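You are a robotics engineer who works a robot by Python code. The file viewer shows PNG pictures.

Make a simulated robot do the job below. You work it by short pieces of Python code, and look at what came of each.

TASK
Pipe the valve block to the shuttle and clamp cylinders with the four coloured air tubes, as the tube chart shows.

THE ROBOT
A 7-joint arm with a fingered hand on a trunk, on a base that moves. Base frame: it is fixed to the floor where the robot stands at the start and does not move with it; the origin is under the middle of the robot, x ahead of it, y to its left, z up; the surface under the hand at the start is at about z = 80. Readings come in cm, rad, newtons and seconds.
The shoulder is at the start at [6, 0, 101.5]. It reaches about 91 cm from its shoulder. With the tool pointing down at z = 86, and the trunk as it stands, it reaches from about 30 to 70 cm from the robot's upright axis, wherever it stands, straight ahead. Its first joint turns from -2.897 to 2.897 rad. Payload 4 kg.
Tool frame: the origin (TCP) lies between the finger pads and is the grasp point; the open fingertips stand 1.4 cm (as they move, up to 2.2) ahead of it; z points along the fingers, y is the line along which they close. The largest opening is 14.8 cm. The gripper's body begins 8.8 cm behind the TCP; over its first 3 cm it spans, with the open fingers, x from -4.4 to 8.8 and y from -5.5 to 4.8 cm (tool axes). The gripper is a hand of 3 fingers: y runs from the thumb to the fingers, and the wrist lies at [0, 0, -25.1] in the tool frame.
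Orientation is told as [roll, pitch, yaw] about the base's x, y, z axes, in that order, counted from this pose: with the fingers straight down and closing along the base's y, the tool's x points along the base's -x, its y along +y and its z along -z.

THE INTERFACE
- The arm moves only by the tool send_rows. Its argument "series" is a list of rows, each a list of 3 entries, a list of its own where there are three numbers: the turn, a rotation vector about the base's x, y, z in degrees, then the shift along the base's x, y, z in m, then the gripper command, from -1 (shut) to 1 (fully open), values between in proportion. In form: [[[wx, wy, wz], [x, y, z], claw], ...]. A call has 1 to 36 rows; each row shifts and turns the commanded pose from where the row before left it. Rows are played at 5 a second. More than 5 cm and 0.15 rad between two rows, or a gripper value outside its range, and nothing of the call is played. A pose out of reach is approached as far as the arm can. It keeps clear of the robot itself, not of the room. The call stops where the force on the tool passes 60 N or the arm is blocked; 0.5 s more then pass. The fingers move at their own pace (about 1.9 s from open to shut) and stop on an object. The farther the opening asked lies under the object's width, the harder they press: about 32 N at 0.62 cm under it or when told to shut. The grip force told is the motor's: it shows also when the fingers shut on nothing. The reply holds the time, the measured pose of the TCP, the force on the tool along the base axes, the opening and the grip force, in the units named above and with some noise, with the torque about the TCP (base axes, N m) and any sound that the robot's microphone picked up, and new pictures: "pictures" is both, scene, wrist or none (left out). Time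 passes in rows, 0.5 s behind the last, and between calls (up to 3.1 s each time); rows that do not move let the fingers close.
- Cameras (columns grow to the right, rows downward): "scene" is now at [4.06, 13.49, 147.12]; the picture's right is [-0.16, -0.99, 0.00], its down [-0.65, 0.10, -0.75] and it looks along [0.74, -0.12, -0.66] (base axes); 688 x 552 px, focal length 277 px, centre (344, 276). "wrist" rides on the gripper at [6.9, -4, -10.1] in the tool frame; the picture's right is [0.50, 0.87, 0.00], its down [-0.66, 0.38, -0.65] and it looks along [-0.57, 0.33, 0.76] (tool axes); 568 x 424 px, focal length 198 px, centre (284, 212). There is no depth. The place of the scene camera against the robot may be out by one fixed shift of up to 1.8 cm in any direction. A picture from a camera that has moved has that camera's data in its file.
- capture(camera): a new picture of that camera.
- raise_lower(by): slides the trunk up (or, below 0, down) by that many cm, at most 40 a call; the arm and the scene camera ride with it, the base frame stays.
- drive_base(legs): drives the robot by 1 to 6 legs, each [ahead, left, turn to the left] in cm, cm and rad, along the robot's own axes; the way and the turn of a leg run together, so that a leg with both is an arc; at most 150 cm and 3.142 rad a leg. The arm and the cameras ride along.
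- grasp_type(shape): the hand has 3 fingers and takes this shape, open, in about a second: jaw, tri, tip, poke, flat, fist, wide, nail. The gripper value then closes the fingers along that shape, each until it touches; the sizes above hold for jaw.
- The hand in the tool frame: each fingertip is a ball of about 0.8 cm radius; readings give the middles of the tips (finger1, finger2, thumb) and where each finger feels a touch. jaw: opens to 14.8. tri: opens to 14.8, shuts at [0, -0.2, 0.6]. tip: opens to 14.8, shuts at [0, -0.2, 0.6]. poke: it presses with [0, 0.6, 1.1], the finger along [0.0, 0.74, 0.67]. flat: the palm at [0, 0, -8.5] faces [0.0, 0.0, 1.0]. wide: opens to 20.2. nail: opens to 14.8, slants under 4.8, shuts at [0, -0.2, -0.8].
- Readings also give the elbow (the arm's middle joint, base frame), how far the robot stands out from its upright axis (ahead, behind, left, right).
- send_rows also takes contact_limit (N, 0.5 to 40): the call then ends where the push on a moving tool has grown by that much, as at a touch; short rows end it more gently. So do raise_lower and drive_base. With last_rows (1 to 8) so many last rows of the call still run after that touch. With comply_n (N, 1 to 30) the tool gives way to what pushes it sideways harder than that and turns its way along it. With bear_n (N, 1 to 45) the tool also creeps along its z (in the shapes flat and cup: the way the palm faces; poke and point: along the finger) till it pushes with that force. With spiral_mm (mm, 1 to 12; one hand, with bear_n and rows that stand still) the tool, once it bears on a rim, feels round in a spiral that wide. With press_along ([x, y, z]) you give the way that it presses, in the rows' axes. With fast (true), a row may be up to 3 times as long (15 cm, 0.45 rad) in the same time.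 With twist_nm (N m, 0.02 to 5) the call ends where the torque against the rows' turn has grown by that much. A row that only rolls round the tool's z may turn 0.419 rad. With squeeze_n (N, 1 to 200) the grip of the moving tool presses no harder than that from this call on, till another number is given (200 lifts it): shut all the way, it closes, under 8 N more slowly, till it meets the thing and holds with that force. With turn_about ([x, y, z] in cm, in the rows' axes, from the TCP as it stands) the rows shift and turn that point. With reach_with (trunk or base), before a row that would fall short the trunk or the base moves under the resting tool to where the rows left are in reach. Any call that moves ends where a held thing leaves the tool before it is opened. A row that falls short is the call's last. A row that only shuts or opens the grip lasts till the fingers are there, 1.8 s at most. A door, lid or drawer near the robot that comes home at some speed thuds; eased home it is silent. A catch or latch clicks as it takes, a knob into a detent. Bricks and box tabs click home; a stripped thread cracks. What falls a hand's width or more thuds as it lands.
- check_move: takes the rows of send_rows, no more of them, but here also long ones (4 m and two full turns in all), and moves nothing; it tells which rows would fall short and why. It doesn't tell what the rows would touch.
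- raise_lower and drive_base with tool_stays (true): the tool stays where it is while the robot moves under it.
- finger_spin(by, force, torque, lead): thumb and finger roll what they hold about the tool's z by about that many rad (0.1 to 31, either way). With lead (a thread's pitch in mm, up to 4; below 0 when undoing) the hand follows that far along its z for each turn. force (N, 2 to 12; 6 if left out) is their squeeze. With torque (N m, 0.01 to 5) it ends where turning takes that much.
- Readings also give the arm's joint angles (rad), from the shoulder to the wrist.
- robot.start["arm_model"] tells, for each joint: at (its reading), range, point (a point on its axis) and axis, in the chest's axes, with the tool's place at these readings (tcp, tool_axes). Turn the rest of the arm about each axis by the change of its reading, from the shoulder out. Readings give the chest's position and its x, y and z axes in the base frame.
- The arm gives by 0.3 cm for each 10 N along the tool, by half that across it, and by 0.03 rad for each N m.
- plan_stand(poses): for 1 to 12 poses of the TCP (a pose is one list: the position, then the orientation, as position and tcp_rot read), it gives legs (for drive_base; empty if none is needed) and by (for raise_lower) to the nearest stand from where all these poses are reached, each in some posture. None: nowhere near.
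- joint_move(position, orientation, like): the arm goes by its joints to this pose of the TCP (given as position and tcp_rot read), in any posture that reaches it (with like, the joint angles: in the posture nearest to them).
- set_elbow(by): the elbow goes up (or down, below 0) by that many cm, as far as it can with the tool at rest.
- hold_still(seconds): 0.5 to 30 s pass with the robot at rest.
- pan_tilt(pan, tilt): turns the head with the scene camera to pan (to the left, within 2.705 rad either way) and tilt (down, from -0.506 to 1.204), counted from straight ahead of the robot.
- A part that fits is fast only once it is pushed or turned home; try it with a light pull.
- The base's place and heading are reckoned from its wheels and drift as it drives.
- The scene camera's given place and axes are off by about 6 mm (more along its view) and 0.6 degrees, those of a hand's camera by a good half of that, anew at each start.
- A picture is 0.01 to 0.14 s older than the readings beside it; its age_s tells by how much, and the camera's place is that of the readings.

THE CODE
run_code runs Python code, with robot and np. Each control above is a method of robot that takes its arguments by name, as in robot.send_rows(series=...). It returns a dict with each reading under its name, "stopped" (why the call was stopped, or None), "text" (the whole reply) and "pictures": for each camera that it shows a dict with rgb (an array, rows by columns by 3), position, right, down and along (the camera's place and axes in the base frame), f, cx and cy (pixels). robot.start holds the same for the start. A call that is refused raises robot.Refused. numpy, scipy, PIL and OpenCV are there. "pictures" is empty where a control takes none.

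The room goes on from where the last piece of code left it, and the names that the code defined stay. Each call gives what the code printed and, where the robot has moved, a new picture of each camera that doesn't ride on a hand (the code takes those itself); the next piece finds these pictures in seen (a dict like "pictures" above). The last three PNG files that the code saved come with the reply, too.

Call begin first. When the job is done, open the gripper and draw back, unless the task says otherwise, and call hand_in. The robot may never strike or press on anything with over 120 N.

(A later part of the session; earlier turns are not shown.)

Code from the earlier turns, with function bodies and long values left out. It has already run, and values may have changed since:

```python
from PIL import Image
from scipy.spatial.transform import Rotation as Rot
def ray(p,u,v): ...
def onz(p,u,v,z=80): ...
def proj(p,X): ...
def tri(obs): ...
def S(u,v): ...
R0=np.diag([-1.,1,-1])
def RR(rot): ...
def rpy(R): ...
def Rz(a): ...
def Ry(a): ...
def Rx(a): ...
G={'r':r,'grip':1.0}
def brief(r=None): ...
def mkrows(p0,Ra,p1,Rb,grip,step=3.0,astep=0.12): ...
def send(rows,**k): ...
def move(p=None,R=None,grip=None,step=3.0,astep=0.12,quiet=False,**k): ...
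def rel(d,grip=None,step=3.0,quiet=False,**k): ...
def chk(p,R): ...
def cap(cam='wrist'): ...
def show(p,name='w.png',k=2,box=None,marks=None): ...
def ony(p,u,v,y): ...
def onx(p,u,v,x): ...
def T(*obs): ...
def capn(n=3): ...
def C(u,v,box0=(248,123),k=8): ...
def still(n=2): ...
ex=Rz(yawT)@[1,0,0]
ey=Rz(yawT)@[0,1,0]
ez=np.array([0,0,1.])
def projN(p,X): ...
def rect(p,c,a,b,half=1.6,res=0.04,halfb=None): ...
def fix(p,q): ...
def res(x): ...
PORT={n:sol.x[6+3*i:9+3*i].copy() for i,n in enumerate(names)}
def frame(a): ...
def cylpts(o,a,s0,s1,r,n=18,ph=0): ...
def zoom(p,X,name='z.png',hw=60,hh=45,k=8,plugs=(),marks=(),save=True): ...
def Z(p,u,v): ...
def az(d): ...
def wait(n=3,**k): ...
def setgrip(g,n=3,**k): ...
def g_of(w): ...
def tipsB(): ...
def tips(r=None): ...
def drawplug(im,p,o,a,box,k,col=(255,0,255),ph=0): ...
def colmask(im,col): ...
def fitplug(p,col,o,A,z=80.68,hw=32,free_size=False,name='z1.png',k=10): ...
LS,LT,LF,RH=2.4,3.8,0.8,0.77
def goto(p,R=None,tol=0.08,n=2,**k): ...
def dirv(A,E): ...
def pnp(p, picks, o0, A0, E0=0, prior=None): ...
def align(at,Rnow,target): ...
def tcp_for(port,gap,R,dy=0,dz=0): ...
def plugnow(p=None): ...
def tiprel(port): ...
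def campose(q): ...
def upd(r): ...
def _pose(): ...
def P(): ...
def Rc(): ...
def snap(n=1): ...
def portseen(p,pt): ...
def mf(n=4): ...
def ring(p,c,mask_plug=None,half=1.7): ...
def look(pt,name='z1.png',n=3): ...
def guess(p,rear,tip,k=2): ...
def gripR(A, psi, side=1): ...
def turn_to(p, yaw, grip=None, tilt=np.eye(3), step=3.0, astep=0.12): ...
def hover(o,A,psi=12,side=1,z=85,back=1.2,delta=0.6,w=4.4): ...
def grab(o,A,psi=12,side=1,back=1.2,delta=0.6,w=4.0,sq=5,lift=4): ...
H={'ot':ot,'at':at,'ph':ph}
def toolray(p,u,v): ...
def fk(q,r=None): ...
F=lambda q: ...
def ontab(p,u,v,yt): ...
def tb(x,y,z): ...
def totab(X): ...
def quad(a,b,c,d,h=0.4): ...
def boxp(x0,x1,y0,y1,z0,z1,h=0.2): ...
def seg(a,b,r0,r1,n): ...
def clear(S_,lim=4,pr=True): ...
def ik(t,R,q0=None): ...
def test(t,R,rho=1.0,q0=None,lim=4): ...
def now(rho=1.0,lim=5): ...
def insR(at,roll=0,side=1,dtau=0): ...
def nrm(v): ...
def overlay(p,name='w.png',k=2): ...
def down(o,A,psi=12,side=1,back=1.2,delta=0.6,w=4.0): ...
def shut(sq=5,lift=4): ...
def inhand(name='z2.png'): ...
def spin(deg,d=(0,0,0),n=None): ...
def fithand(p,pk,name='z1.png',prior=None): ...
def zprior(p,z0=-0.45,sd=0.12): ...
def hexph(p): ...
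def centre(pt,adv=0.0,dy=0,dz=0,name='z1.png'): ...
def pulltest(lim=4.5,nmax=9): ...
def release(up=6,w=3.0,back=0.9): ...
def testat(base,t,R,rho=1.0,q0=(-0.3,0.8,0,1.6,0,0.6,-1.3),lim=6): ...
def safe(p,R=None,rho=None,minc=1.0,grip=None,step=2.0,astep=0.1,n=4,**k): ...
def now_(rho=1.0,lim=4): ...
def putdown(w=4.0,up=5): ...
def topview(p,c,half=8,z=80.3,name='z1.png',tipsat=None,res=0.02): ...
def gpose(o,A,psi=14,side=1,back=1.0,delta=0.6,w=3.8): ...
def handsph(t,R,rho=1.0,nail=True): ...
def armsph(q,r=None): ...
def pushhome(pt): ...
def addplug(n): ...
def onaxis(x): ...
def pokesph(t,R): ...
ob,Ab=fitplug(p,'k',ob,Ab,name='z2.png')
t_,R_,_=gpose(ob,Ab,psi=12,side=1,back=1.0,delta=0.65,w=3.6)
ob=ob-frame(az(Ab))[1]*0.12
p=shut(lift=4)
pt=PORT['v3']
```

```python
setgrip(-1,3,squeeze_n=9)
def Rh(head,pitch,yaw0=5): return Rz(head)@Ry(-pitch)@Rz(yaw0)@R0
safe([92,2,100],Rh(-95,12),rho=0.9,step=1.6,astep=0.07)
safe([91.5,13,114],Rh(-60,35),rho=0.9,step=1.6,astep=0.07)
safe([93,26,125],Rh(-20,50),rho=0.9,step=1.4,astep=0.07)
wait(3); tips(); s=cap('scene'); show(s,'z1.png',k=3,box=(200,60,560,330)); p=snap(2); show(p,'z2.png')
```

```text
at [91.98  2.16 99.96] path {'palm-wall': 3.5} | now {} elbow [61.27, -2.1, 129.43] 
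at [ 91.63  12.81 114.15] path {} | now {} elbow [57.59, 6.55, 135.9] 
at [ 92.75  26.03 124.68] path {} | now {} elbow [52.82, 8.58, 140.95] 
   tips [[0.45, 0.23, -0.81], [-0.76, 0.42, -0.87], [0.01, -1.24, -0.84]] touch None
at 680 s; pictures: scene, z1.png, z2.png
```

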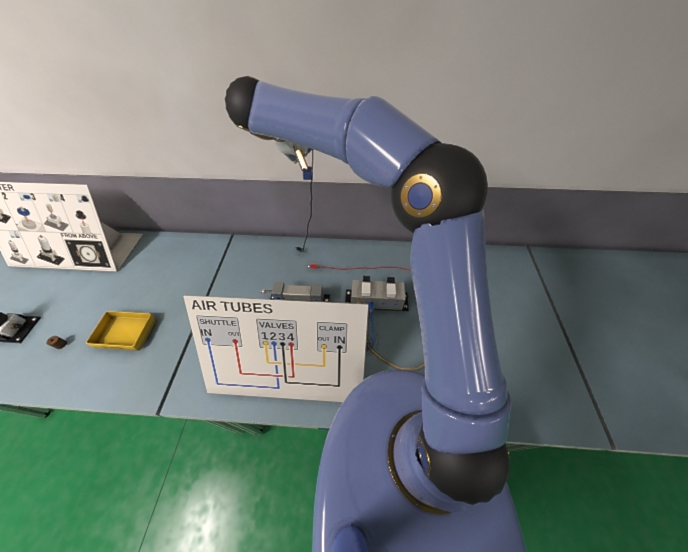

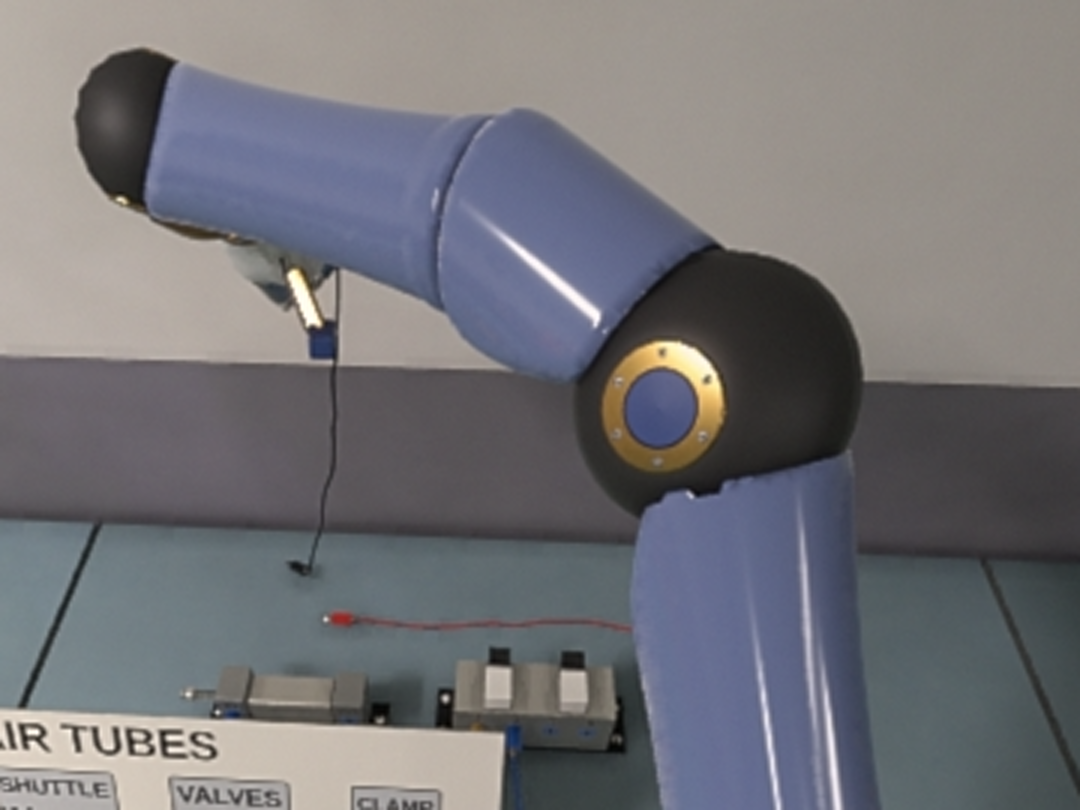

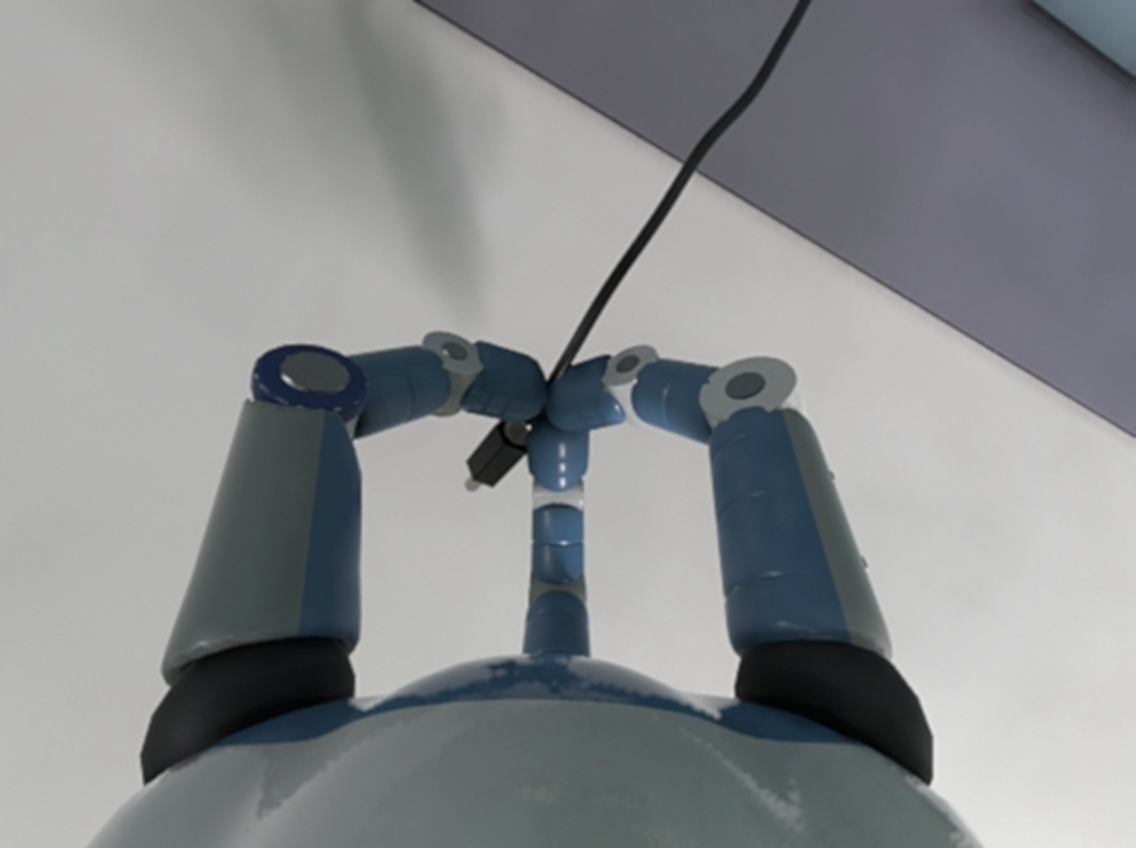

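```python
safe([97,31,129],Rh(-5,55),rho=0.9,step=1.2,astep=0.07)
safe([96,30,135],Rh(0,55),rho=0.9,step=1.0,astep=0.07); wait(5)
safe([90,22,143],Rh(0,55),rho=0.9,step=1.0,astep=0.07)
safe([80,-2,143],Rh(0,52),rho=0.9,step=1.2,astep=0.07)
safe([63,-27,143],Rh(0,50),rho=0.9,step=1.2,astep=0.07)
wait(8); tips(); p=snap(2); show(p,'z2.png')
```

```text
at [ 97.41  30.99 129.18] path {} | now {} elbow [54.58, 9.88, 139.12] 
at [ 95.93  30.07 134.91] path {} | now {} elbow [53.13, 7.95, 140.92] 
at [ 89.93  21.95 142.89] path {} | now {} elbow [46.11, 2.36, 146.04] 
at [ 79.95  -2.04 143.08] path {} | now {} elbow [31.35, -11.19, 146.07] 
at [ 63.04 -27.04 143.  ] path {} | now {} elbow [20.96, -21.34, 136.8] 
   tips [[0.45, 0.23, -0.81], [-0.76, 0.42, -0.87], [0.01, -1.24, -0.84]] touch None
at 707 s; pictures: scene, z2.png
```

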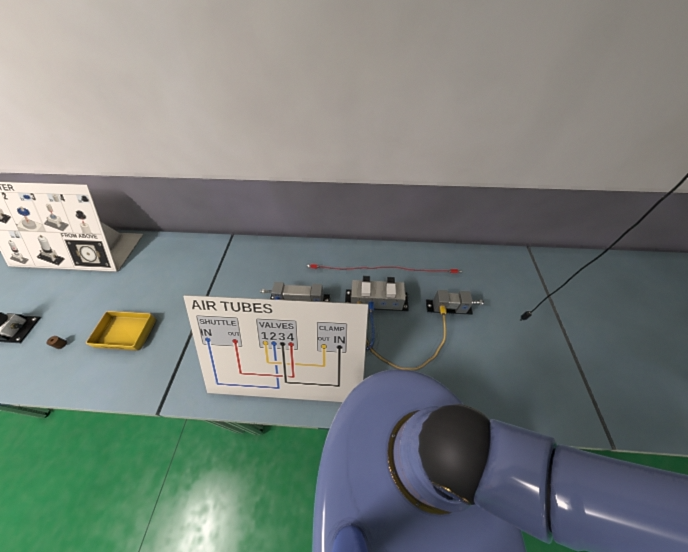

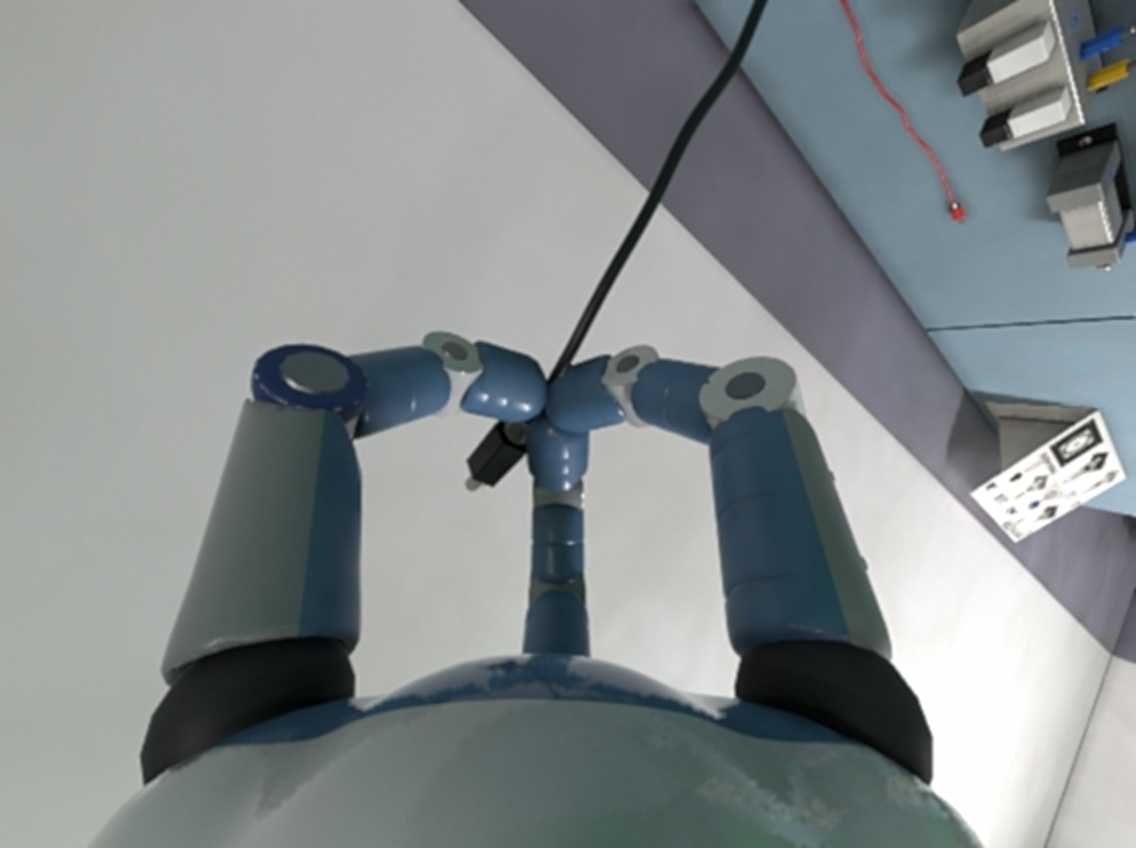

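```python
safe([62,-27,130],Rh(0,50),rho=0.9,step=1.2,astep=0.07)
safe([62,-22,127.5],Rh(0,50),rho=0.9,step=1.0,astep=0.07)
safe([62,-14,124],Rh(0,45),rho=0.9,step=1.3,astep=0.07)
s=cap('scene'); show(s,'z1.png',k=3,box=(330,180,688,450))
safe([62.5,-3,117],Rx(10)@Rh(0,35),rho=0.9,step=1.3,astep=0.07)
safe([63,4,106],Rx(20)@Rh(-3,20),rho=0.9,step=1.3,astep=0.07)
Ri=insR(H['at'],28,1,0)
safe(tcp_for(pt,4,Ri,dy=-1,dz=10),Ri,rho=0.9,step=1.3,astep=0.07)
wait(3); tips(); p=snap(2); show(p,'z2.png')
```

```text
at [ 61.96 -26.99 130.11] path {} | now {} elbow [14.96, -22.88, 130.23] 
at [ 62.12 -21.91 127.53] path {} | now {} elbow [13.23, -21.56, 130.05] 
at [ 62.02 -14.04 123.88] path {} | now {} elbow [13.31, -19.58, 133.37] 
at [ 62.43  -3.14 117.02] path {} | now {} elbow [18.03, -18.38, 138.18] 
at [ 63.05   4.   106.11] path {} | now {} elbow [29.19, -18.61, 141.44] 
at [62.59  7.1  93.43] path {} | now {} elbow [41.24, -22.1, 135.85] 
   tips [[0.45, 0.23, -0.81], [-0.76, 0.42, -0.87], [0.01, -1.24, -0.84]] touch None
at 724 s; pictures: scene, z1.png, z2.png
```

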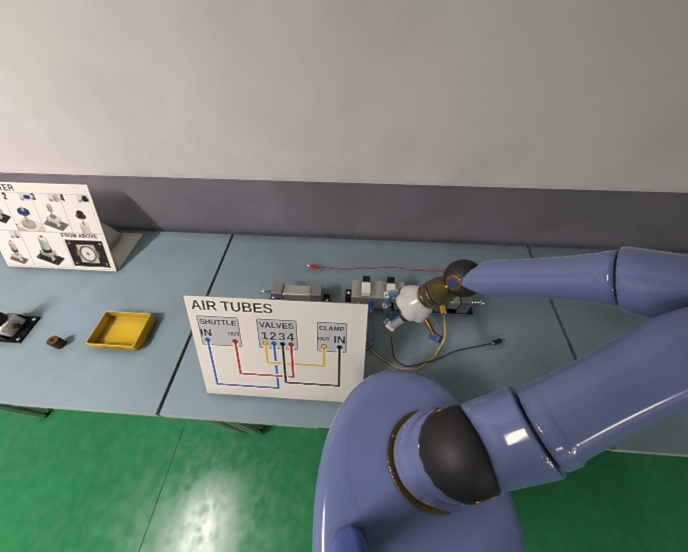

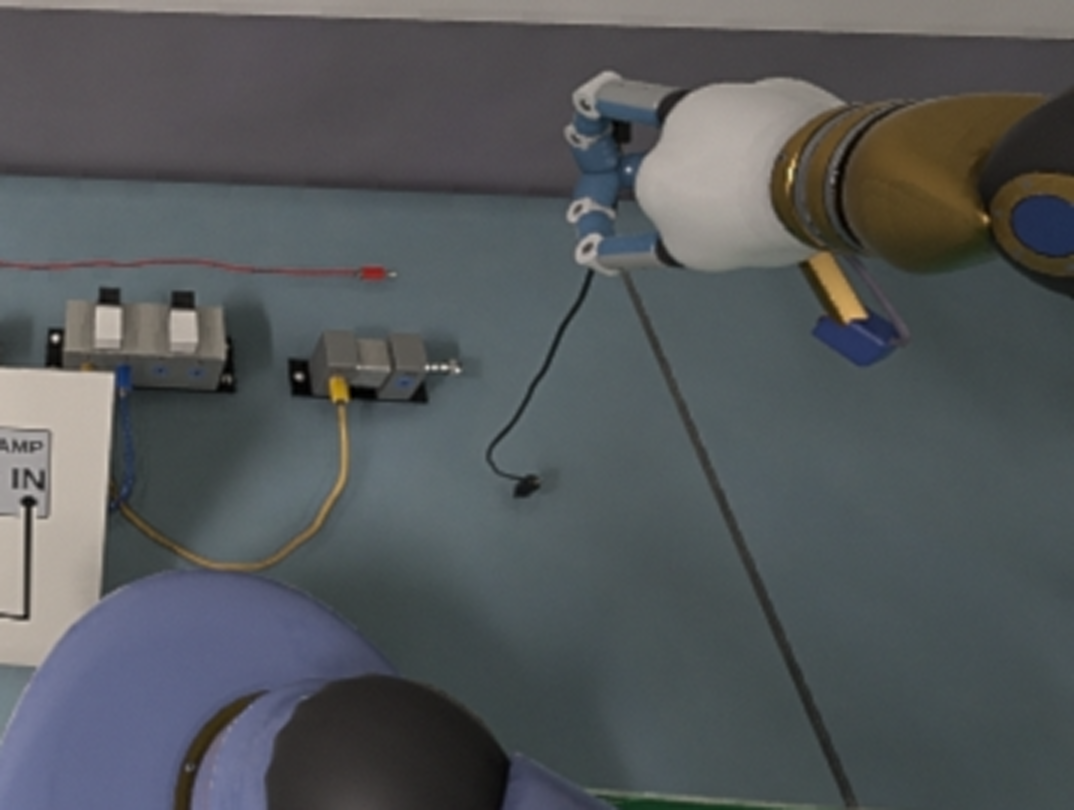

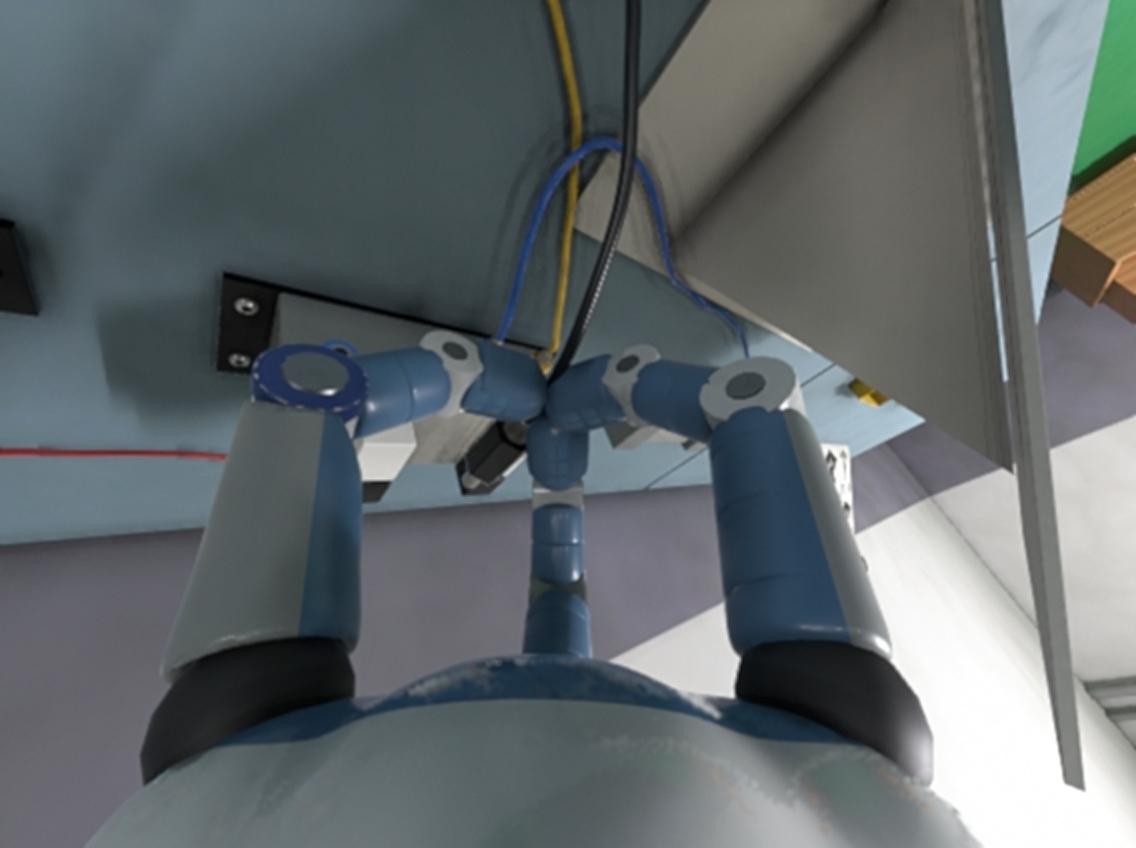

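```python
safe(tcp_for(pt,2.0,Ri,dz=3),Ri,rho=0.9,step=1.3)
safe(tcp_for(pt,1.5,Ri),Ri,rho=0.9,step=0.8,contact_limit=3)
wait(2); tips(); print(mf())
p=inhand(); look(pt);
```

```text
at [64.83  7.8  86.74] path {} | now {} elbow [47.5, -20.69, 133.17] 
at [65.34  7.79 83.87] path {'f2-pv2': 2.0, 'f2-valve': 2.9, 'f1-pv2': 3.6, 'th-pv2': 3.9} | now {'f1-pv2': 3.6, 'f2-valve': 3.0, 'f2-pv2': 2.1, 'th-pv2': 3.9} elbow [50.33, -19.58, 131.81] 
   tips [[0.45, 0.23, -0.81], [-0.76, 0.42, -0.87], [0.01, -1.24, -0.84]] touch None
[-0.18 -0.14 -0.23]
ring [72.2   6.74 83.98] score 0.98 model tip rel [-1.46 -0.04  0.16]
at 729 s; pictures: scene, z2.png, z1.png
```

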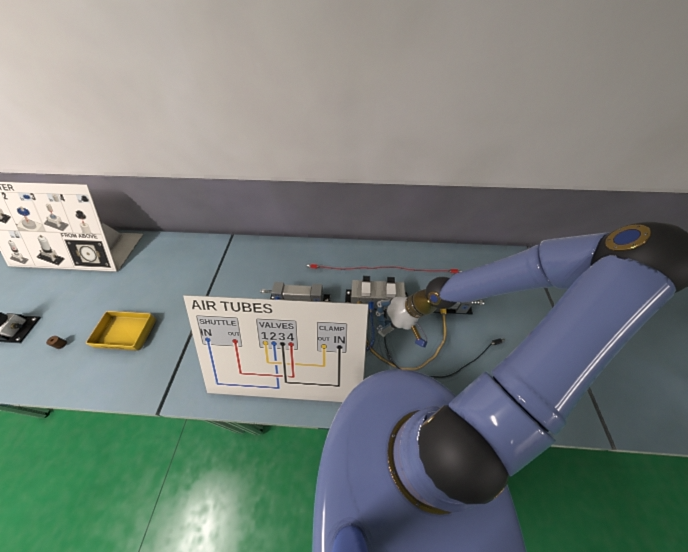

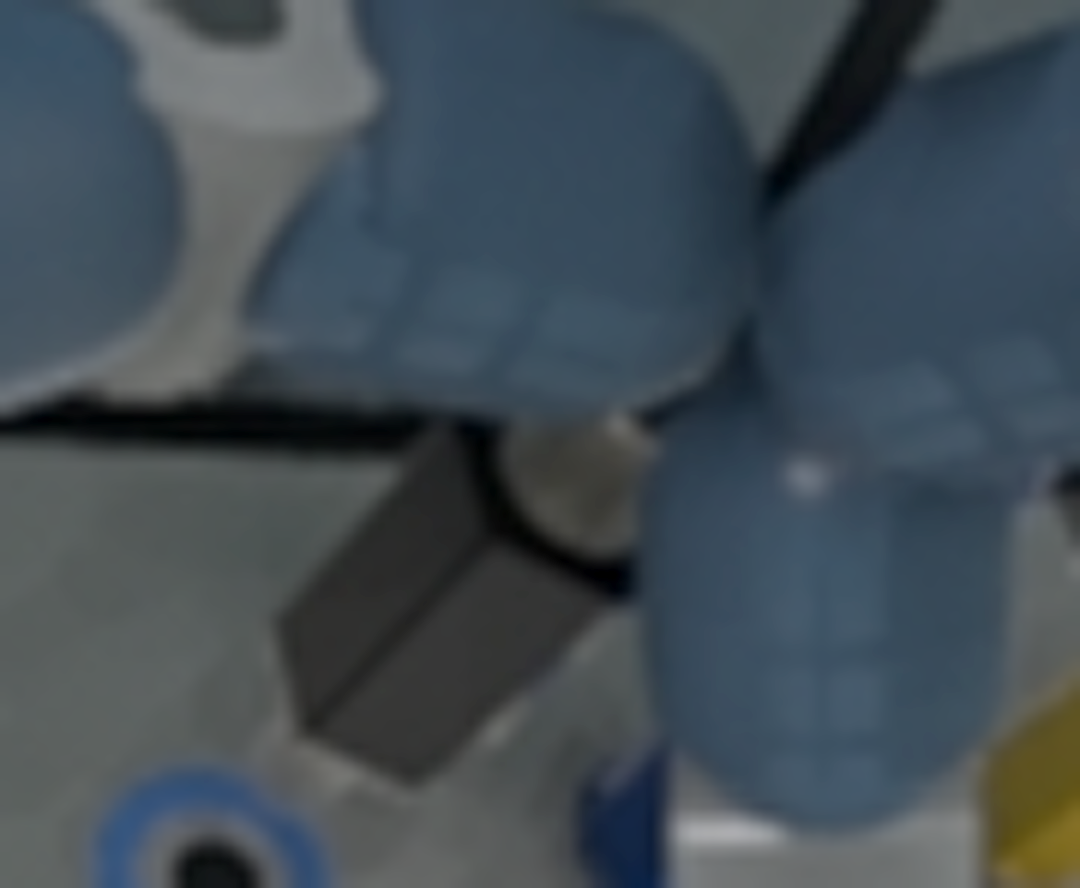

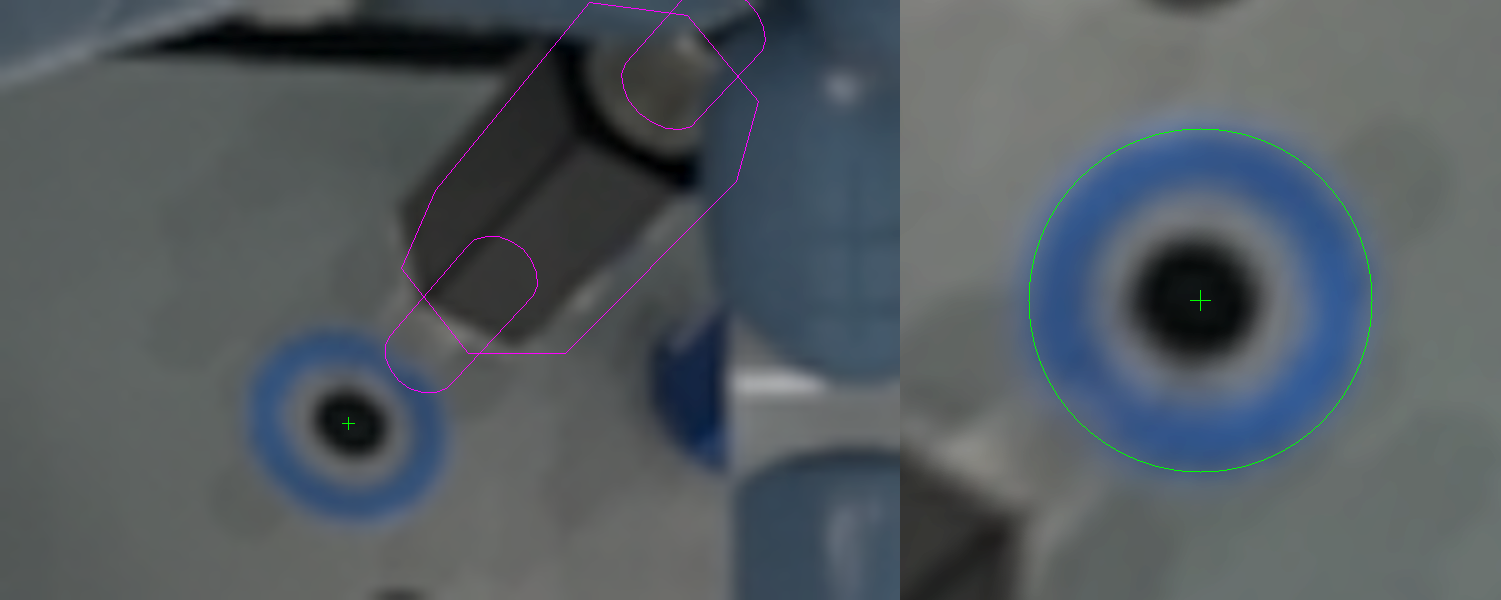

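```python
fithand(p,[(LS,0,272,625),(LS,1,303,735),(LS,2,417,790),(0,0,458,418),(0,1,497,535),(0,2,612,603)],name='z2.png',prior=zprior(p,-0.4))
Ri=insR(H['at'],28,1,0)
safe(tcp_for(pt,1.2,Ri),Ri,rho=0.9,step=0.5)
centre(pt,0.5); centre(pt,0.15); look(pt); test(tcp_for(pt,-1.55,Ri),Ri,0.9)
```

```text
rear [67.08  7.06 84.08] az -3.2 el -3.1 rms 0.27 sd [0.11 0.07 0.07 0.68 0.63]
 in tool: rear [-1.77 -0.61 -0.28] axis [-0.98 -0.1   0.15] tip [-5.46 -0.98  0.28]
 angle from finger2 35.6 tau 8.6 rear ahead 1.76
at [65.69  7.74 83.77] path {'f1-pv2': 3.5, 'f2-valve': 3.0, 'f2-pv2': 2.1, 'th-pv2': 3.8} | now {'f1-pv2': 3.4, 'f2-valve': 2.9, 'f2-pv2': 2.1, 'th-pv2': 3.8} elbow [51.27, -17.62, 133.43] 
ring [72.19  6.6  84.08] score 0.98 model tip rel [-1.05  0.02 -0.03]
ring [72.19  6.72 84.04] score 0.98 model tip rel [-0.68 -0.1  -0.02]
ring [72.19  6.72 84.16] score 0.98 model tip rel [-0.35  0.06 -0.03]
ik err 0.00 [ 0.91  1.    0.78  2.26 -1.05  0.14 -0.93] elbow [ 51.14 -18.91 131.49] clear {'palm-valve': 3.6, 'f1-pv2': 2.1, 'f2-valve': 0.5, 'f2-pv2': 1.5, 'th-valve': 3.1, 'th-pv2': 3.0}
at 731 s; pictures: scene, z2.png, z1.png
```

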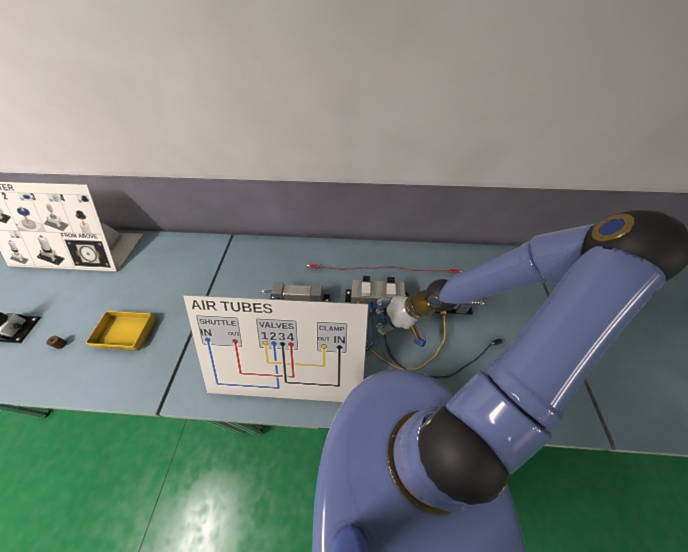

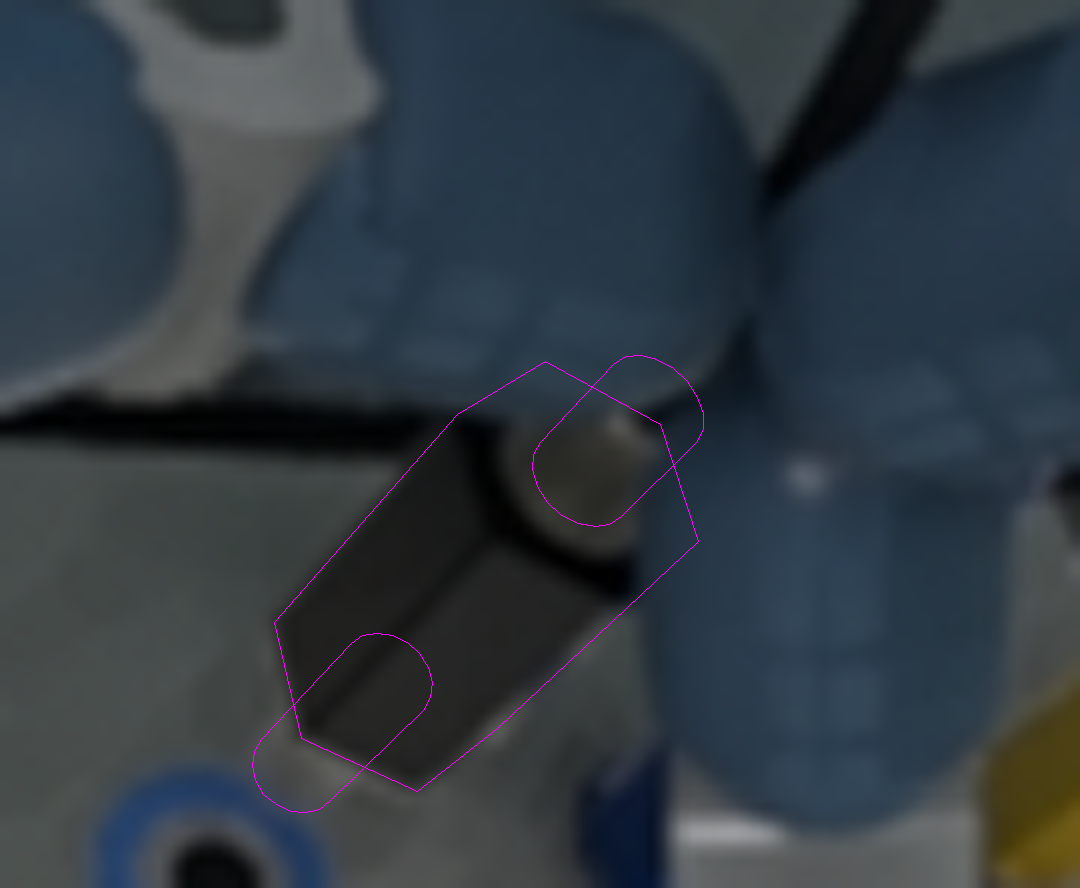

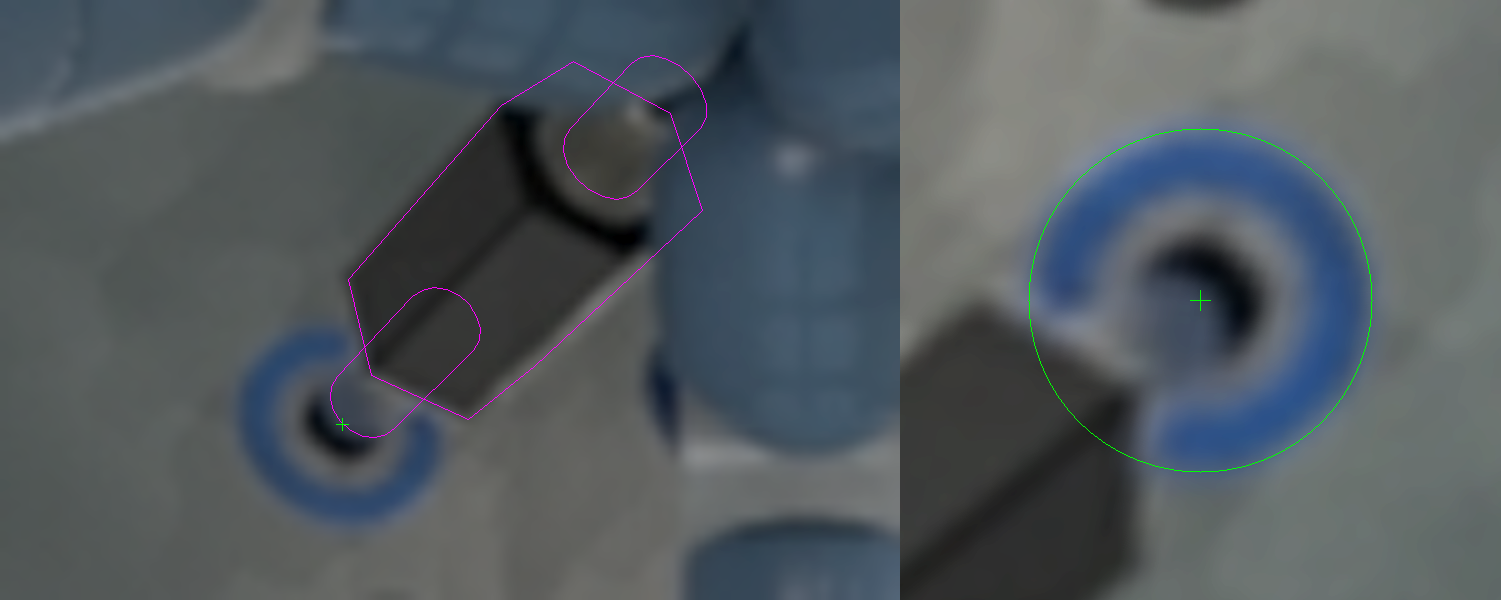

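```python
rel(-ey*0.04+ez*0.04,quiet=True)
r=rel(ex*1.0,step=0.1,contact_limit=2); tips(); print(mf()); now(0.9)
p,X,e=look(pt)
```

```text
t 734.0 pos [67.14, 7.74, 83.94] rot [0.482, -0.178, -0.055] F [-0.6, 0.4, -1.7] T [0.01, 0.0, -0.05] w 0.38 ff 5.0 stop stopped in row 10: the force on the tool changed by as much as was asked; the commanded pose now lies on the row's line, as far along as the tool got
    joints allow a turn about the tool's z of [6.283, -2.443]
    stopped in row 10 the force on the tool changed by as much as was asked; the commanded pose now lies on the row's line, as far along as the tool got
   tips [[0.45, 0.23, -0.81], [-0.76, 0.42, -0.87], [0.01, -1.24, -0.84]] touch None
[-0.99  0.2   0.21]
clear {'palm-valve': 4.5, 'f1-pv2': 2.4, 'f2-valve': 1.5, 'f2-pv1': 4.8, 'f2-pv2': 1.6, 'th-valve': 4.2, 'th-pv2': 3.2}
ring [72.19  6.72 84.08] score 0.98 model tip rel [0.52 0.04 0.  ]
at 735 s; pictures: scene, z1.png
```

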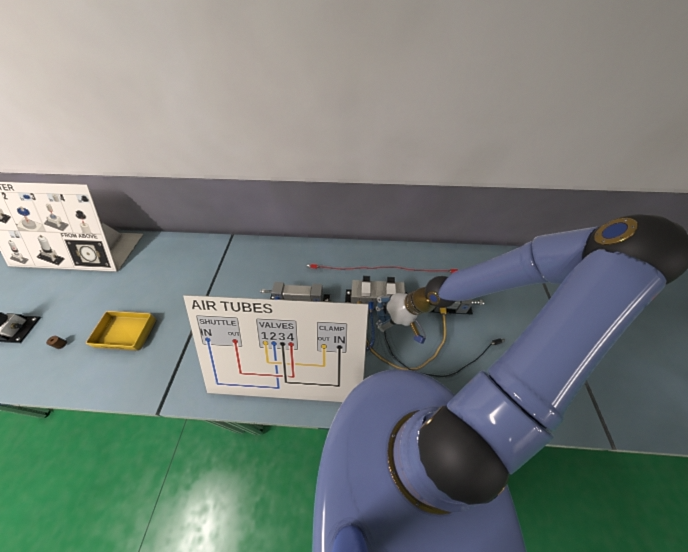

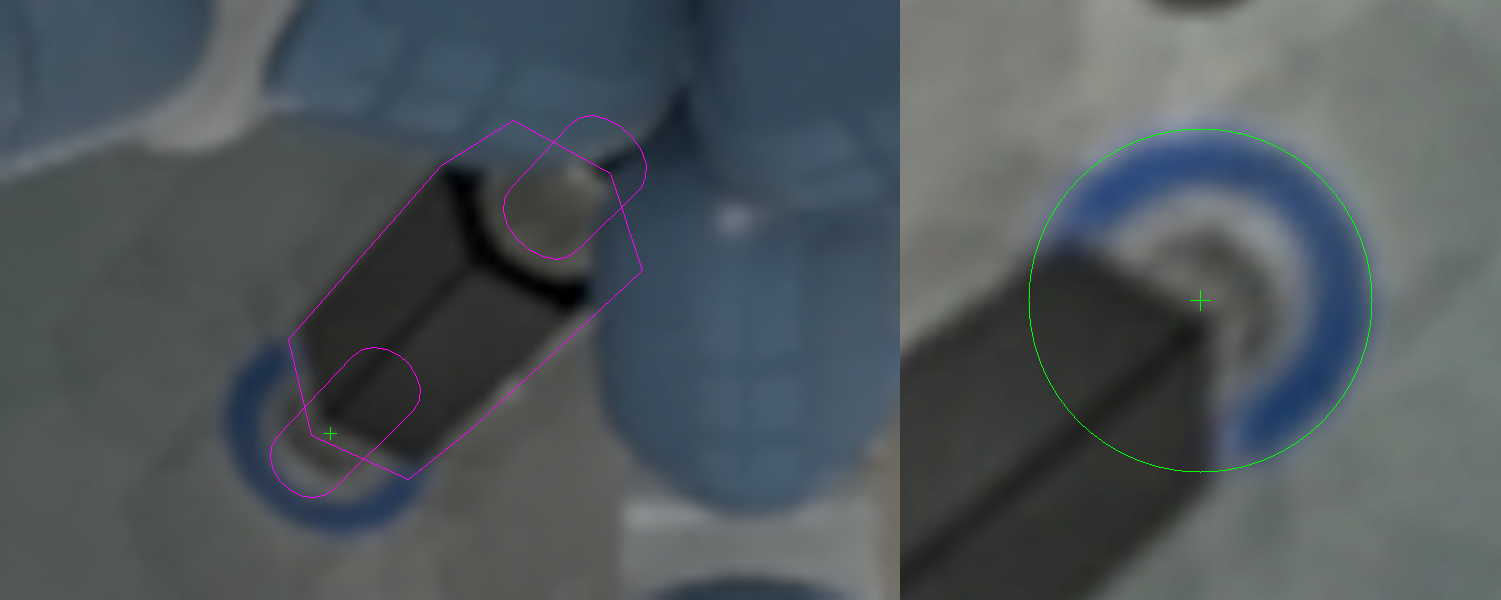

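```python
pushhome(pt)
```

```text
t 738.7 pos [67.87, 7.58, 83.81] rot [0.482, -0.178, -0.056] F [-4.1, -0.5, 0.3] T [0.03, 0.02, -0.03] w 0.16 ff 15.0 stop stopped in row 13: the force on the tool changed by as much as was asked; the commanded pose now lies on the row's line, as far along as the tool got
    joints allow a turn about the tool's z of [6.283, -2.269]
    stopped in row 13 the force on the tool changed by as much as was asked; the commanded pose now lies on the row's line, as far along as the tool got
   tips [[0.45, 0.23, -0.81], [-0.57, 0.42, -0.83], [-0.05, -1.18, -0.86]] touch None
[-3.88 -0.03  0.36] {'f1-pv2': 2.1, 'f2-valve': 1.0, 'f2-pv2': 1.5, 'th-valve': 3.6, 'th-pv2': 3.1}
t 742.7 pos [68.52, 7.73, 83.82] rot [0.482, -0.177, -0.056] F [-7.5, 1.5, -0.4] T [-0.01, -0.02, -0.02] w 0.16 ff 14.5 stop stopped in row 14: the force on the tool changed by as much as was asked; the commanded pose now lies on the row's line, as far along as the tool got
    touch [None, None, [-0.69, -0.74, -0.71]]
    joints allow a turn about the tool's z of [6.109, -2.269]
    heard snap
    stopped in row 14 the force on the tool changed by as much as was asked; the commanded pose now lies on the row's line, as far along as the tool got
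   tips [[0.45, 0.23, -0.81], [-0.57, 0.42, -0.83], [-0.02, -1.14, -0.95]] touch [None, None, [-0.69, -0.74, -0.71]]
[-6.91  0.65  0.08] {'palm-valve': 3.6, 'f1-pv2': 2.0, 'f2-valve': 0.4, 'f2-pv2': 1.5, 'th-valve': 3.0, 'th-pv2': 2.9}
at 744 s; pictures: scene, z1.png
```

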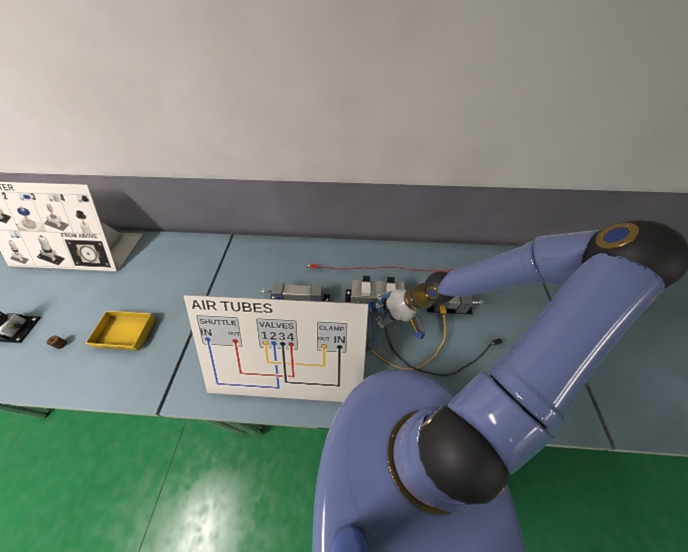

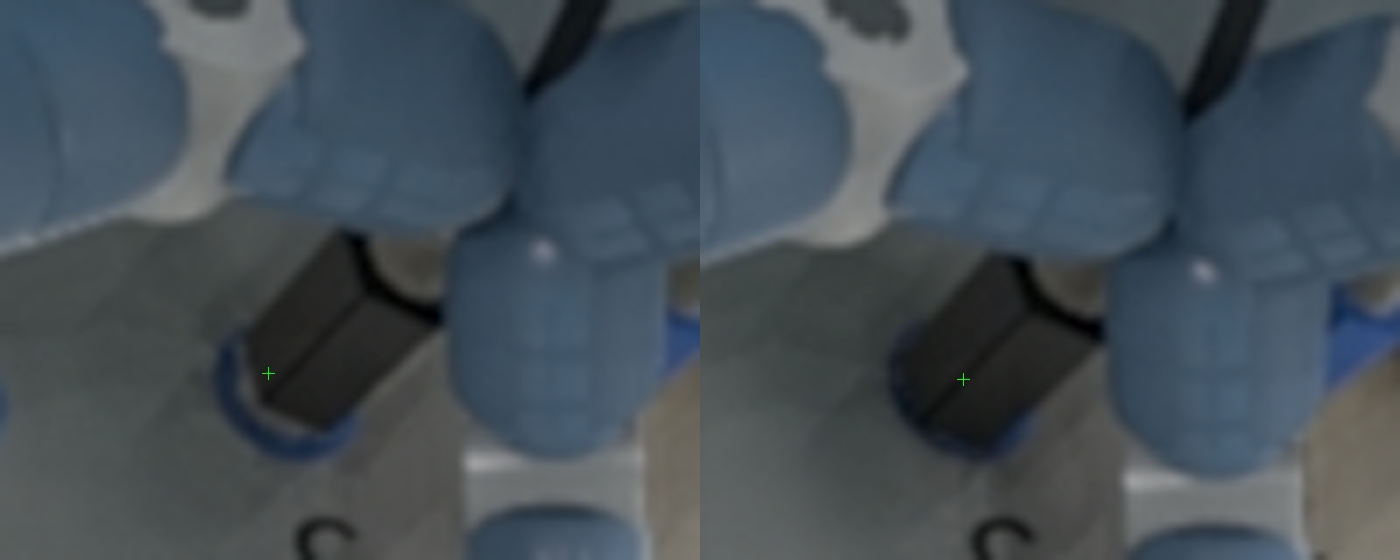

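```python
pulltest(); release(); addplug('v3')
p=snap(2); show(p,'z3.png')
safe([66,-5,97],Rz(-5)@R0,step=2.5); G['yaw']=-5
s=seen['scene']; ob,Ab=guess(s,(491,343),(503,339),k=1); print(ob,Ab)
turn_to([ob[0]+0.5,ob[1]+1,90],Ab+18,grip=g_of(7)); now(4.3)
p=snap(2); show(p,'z2.png'); topview(p,ob,half=10,res=0.03)
```

```text
[-3.94  0.2   0.02] [-0.51 -0.42  0.7 ] [2.74 0.38 0.37] [5.4  0.32 0.9 ] 
   tips [[2.01, 1.13, -0.87], [-1.99, 1.19, -0.81], [0.04, -2.28, -0.85]] touch None
clear {'f2-valve': 3.9}
at [66.05 -4.91 97.09] path {} | now {} elbow [42.27, -14.97, 141.98] 
[ 59.03 -25.75  80.68] -73.02326160043236
clear {}
at 759 s; pictures: scene, z3.png, z2.png, z1.png
```

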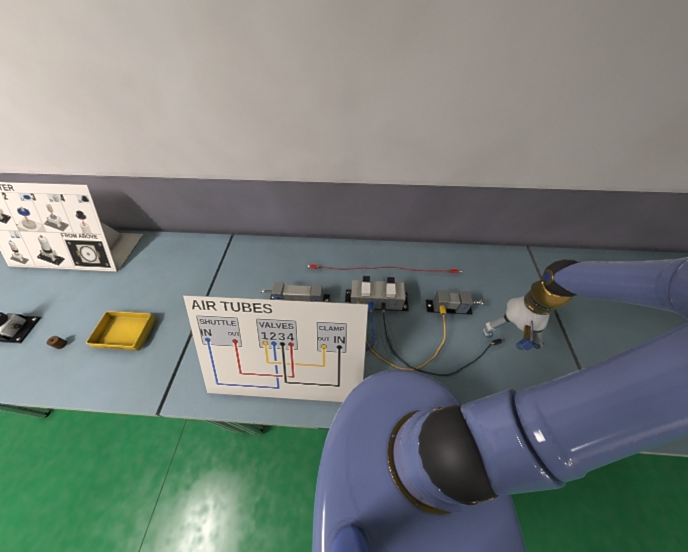

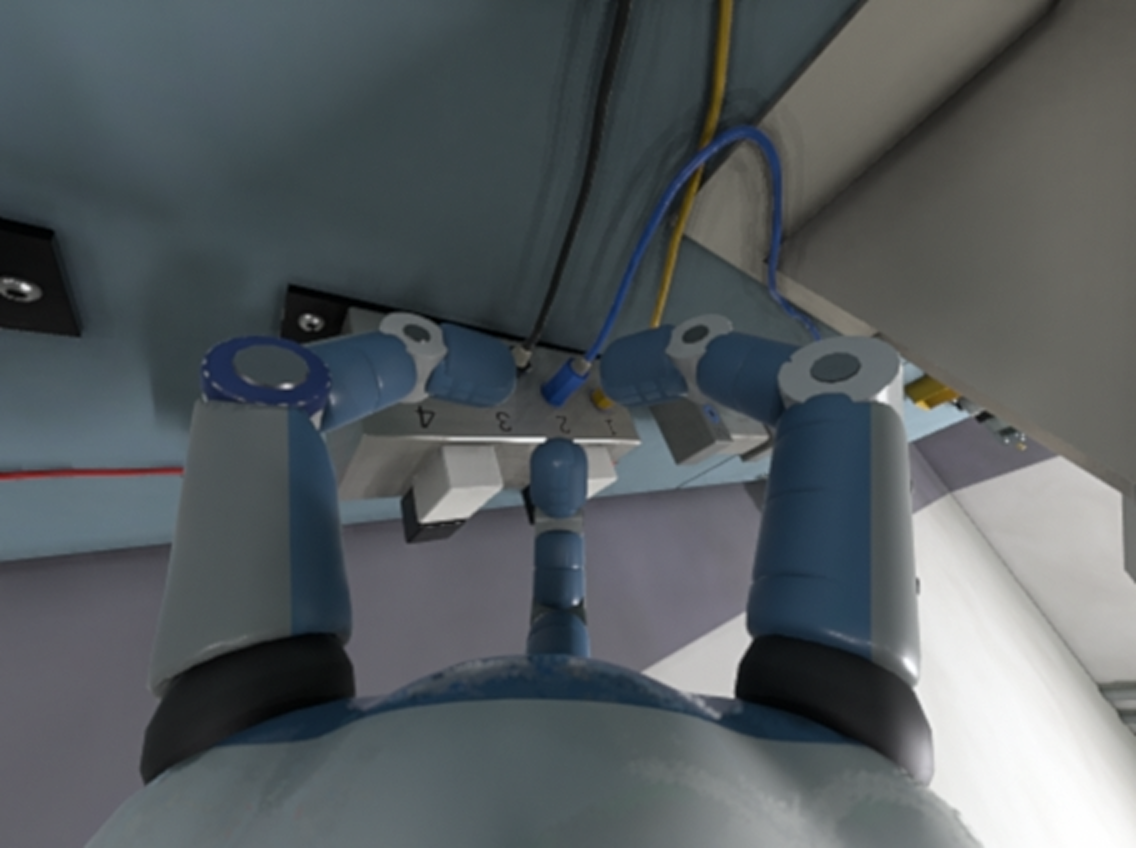

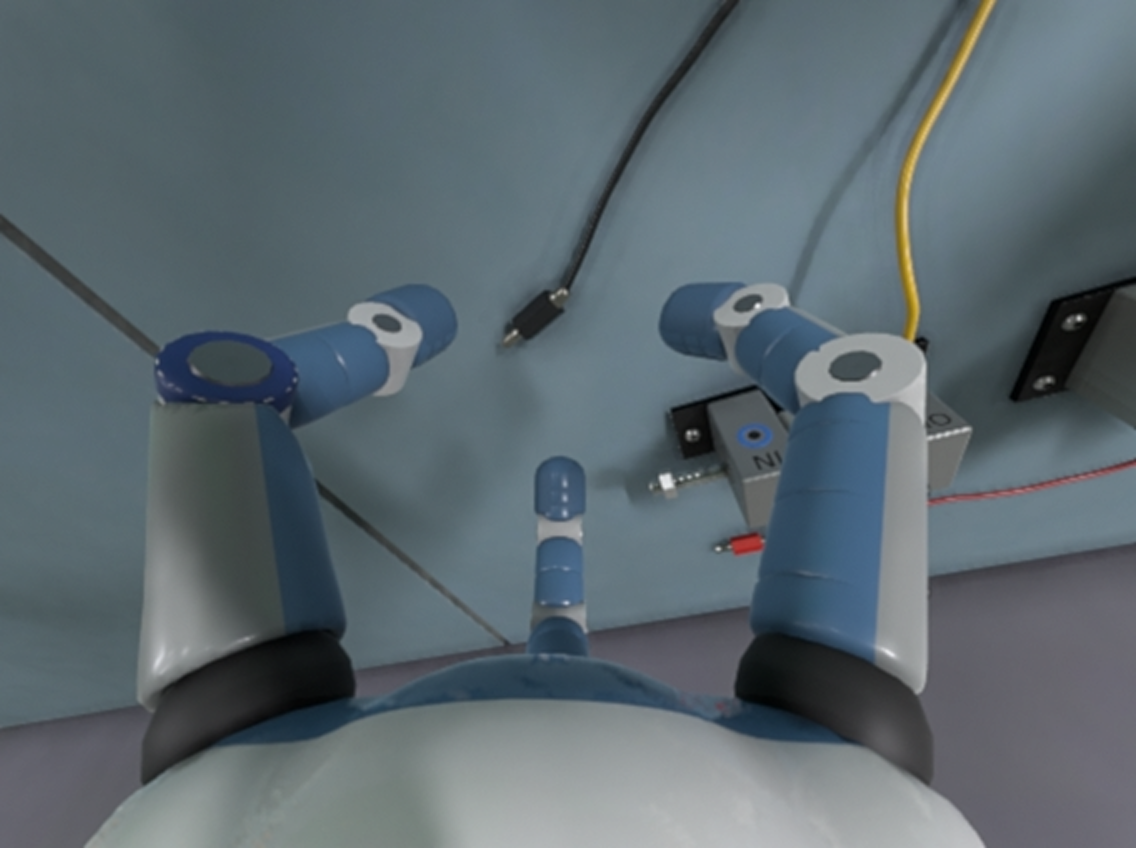

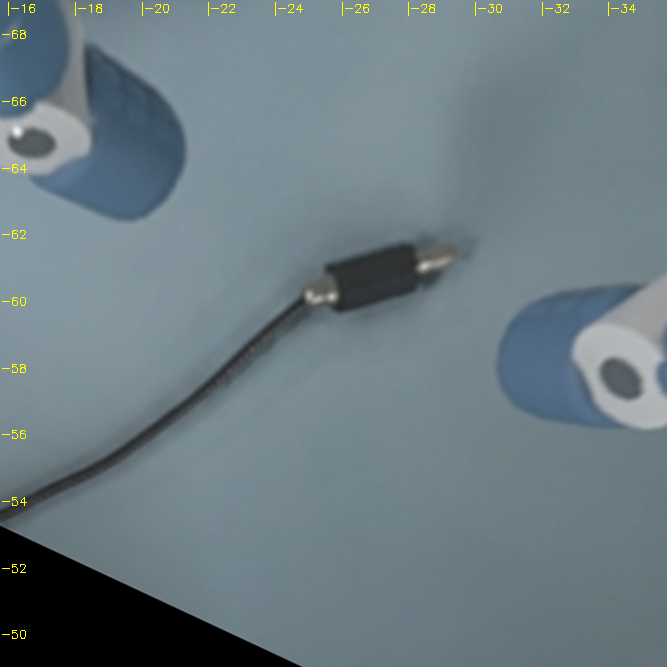

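```python
ob=np.array([60.25,-25.7,80.68]); Ab=-75
hover(ob,Ab,12,1,z=85,w=7)
p=snap(3); ob,Ab=fitplug(p,'k',ob,Ab,name='z2.png')
topview(p,ob,half=7,tipsat=gpose(ob,Ab,psi=10,side=1,back=0.95,delta=0.55,w=3.6))
```

```text
plug rear [ 60.09 -25.44  80.68] az -74.3 roll 0.06 [] cost 50.4
at 761 s; pictures: scene, z2.png, z1.png
```

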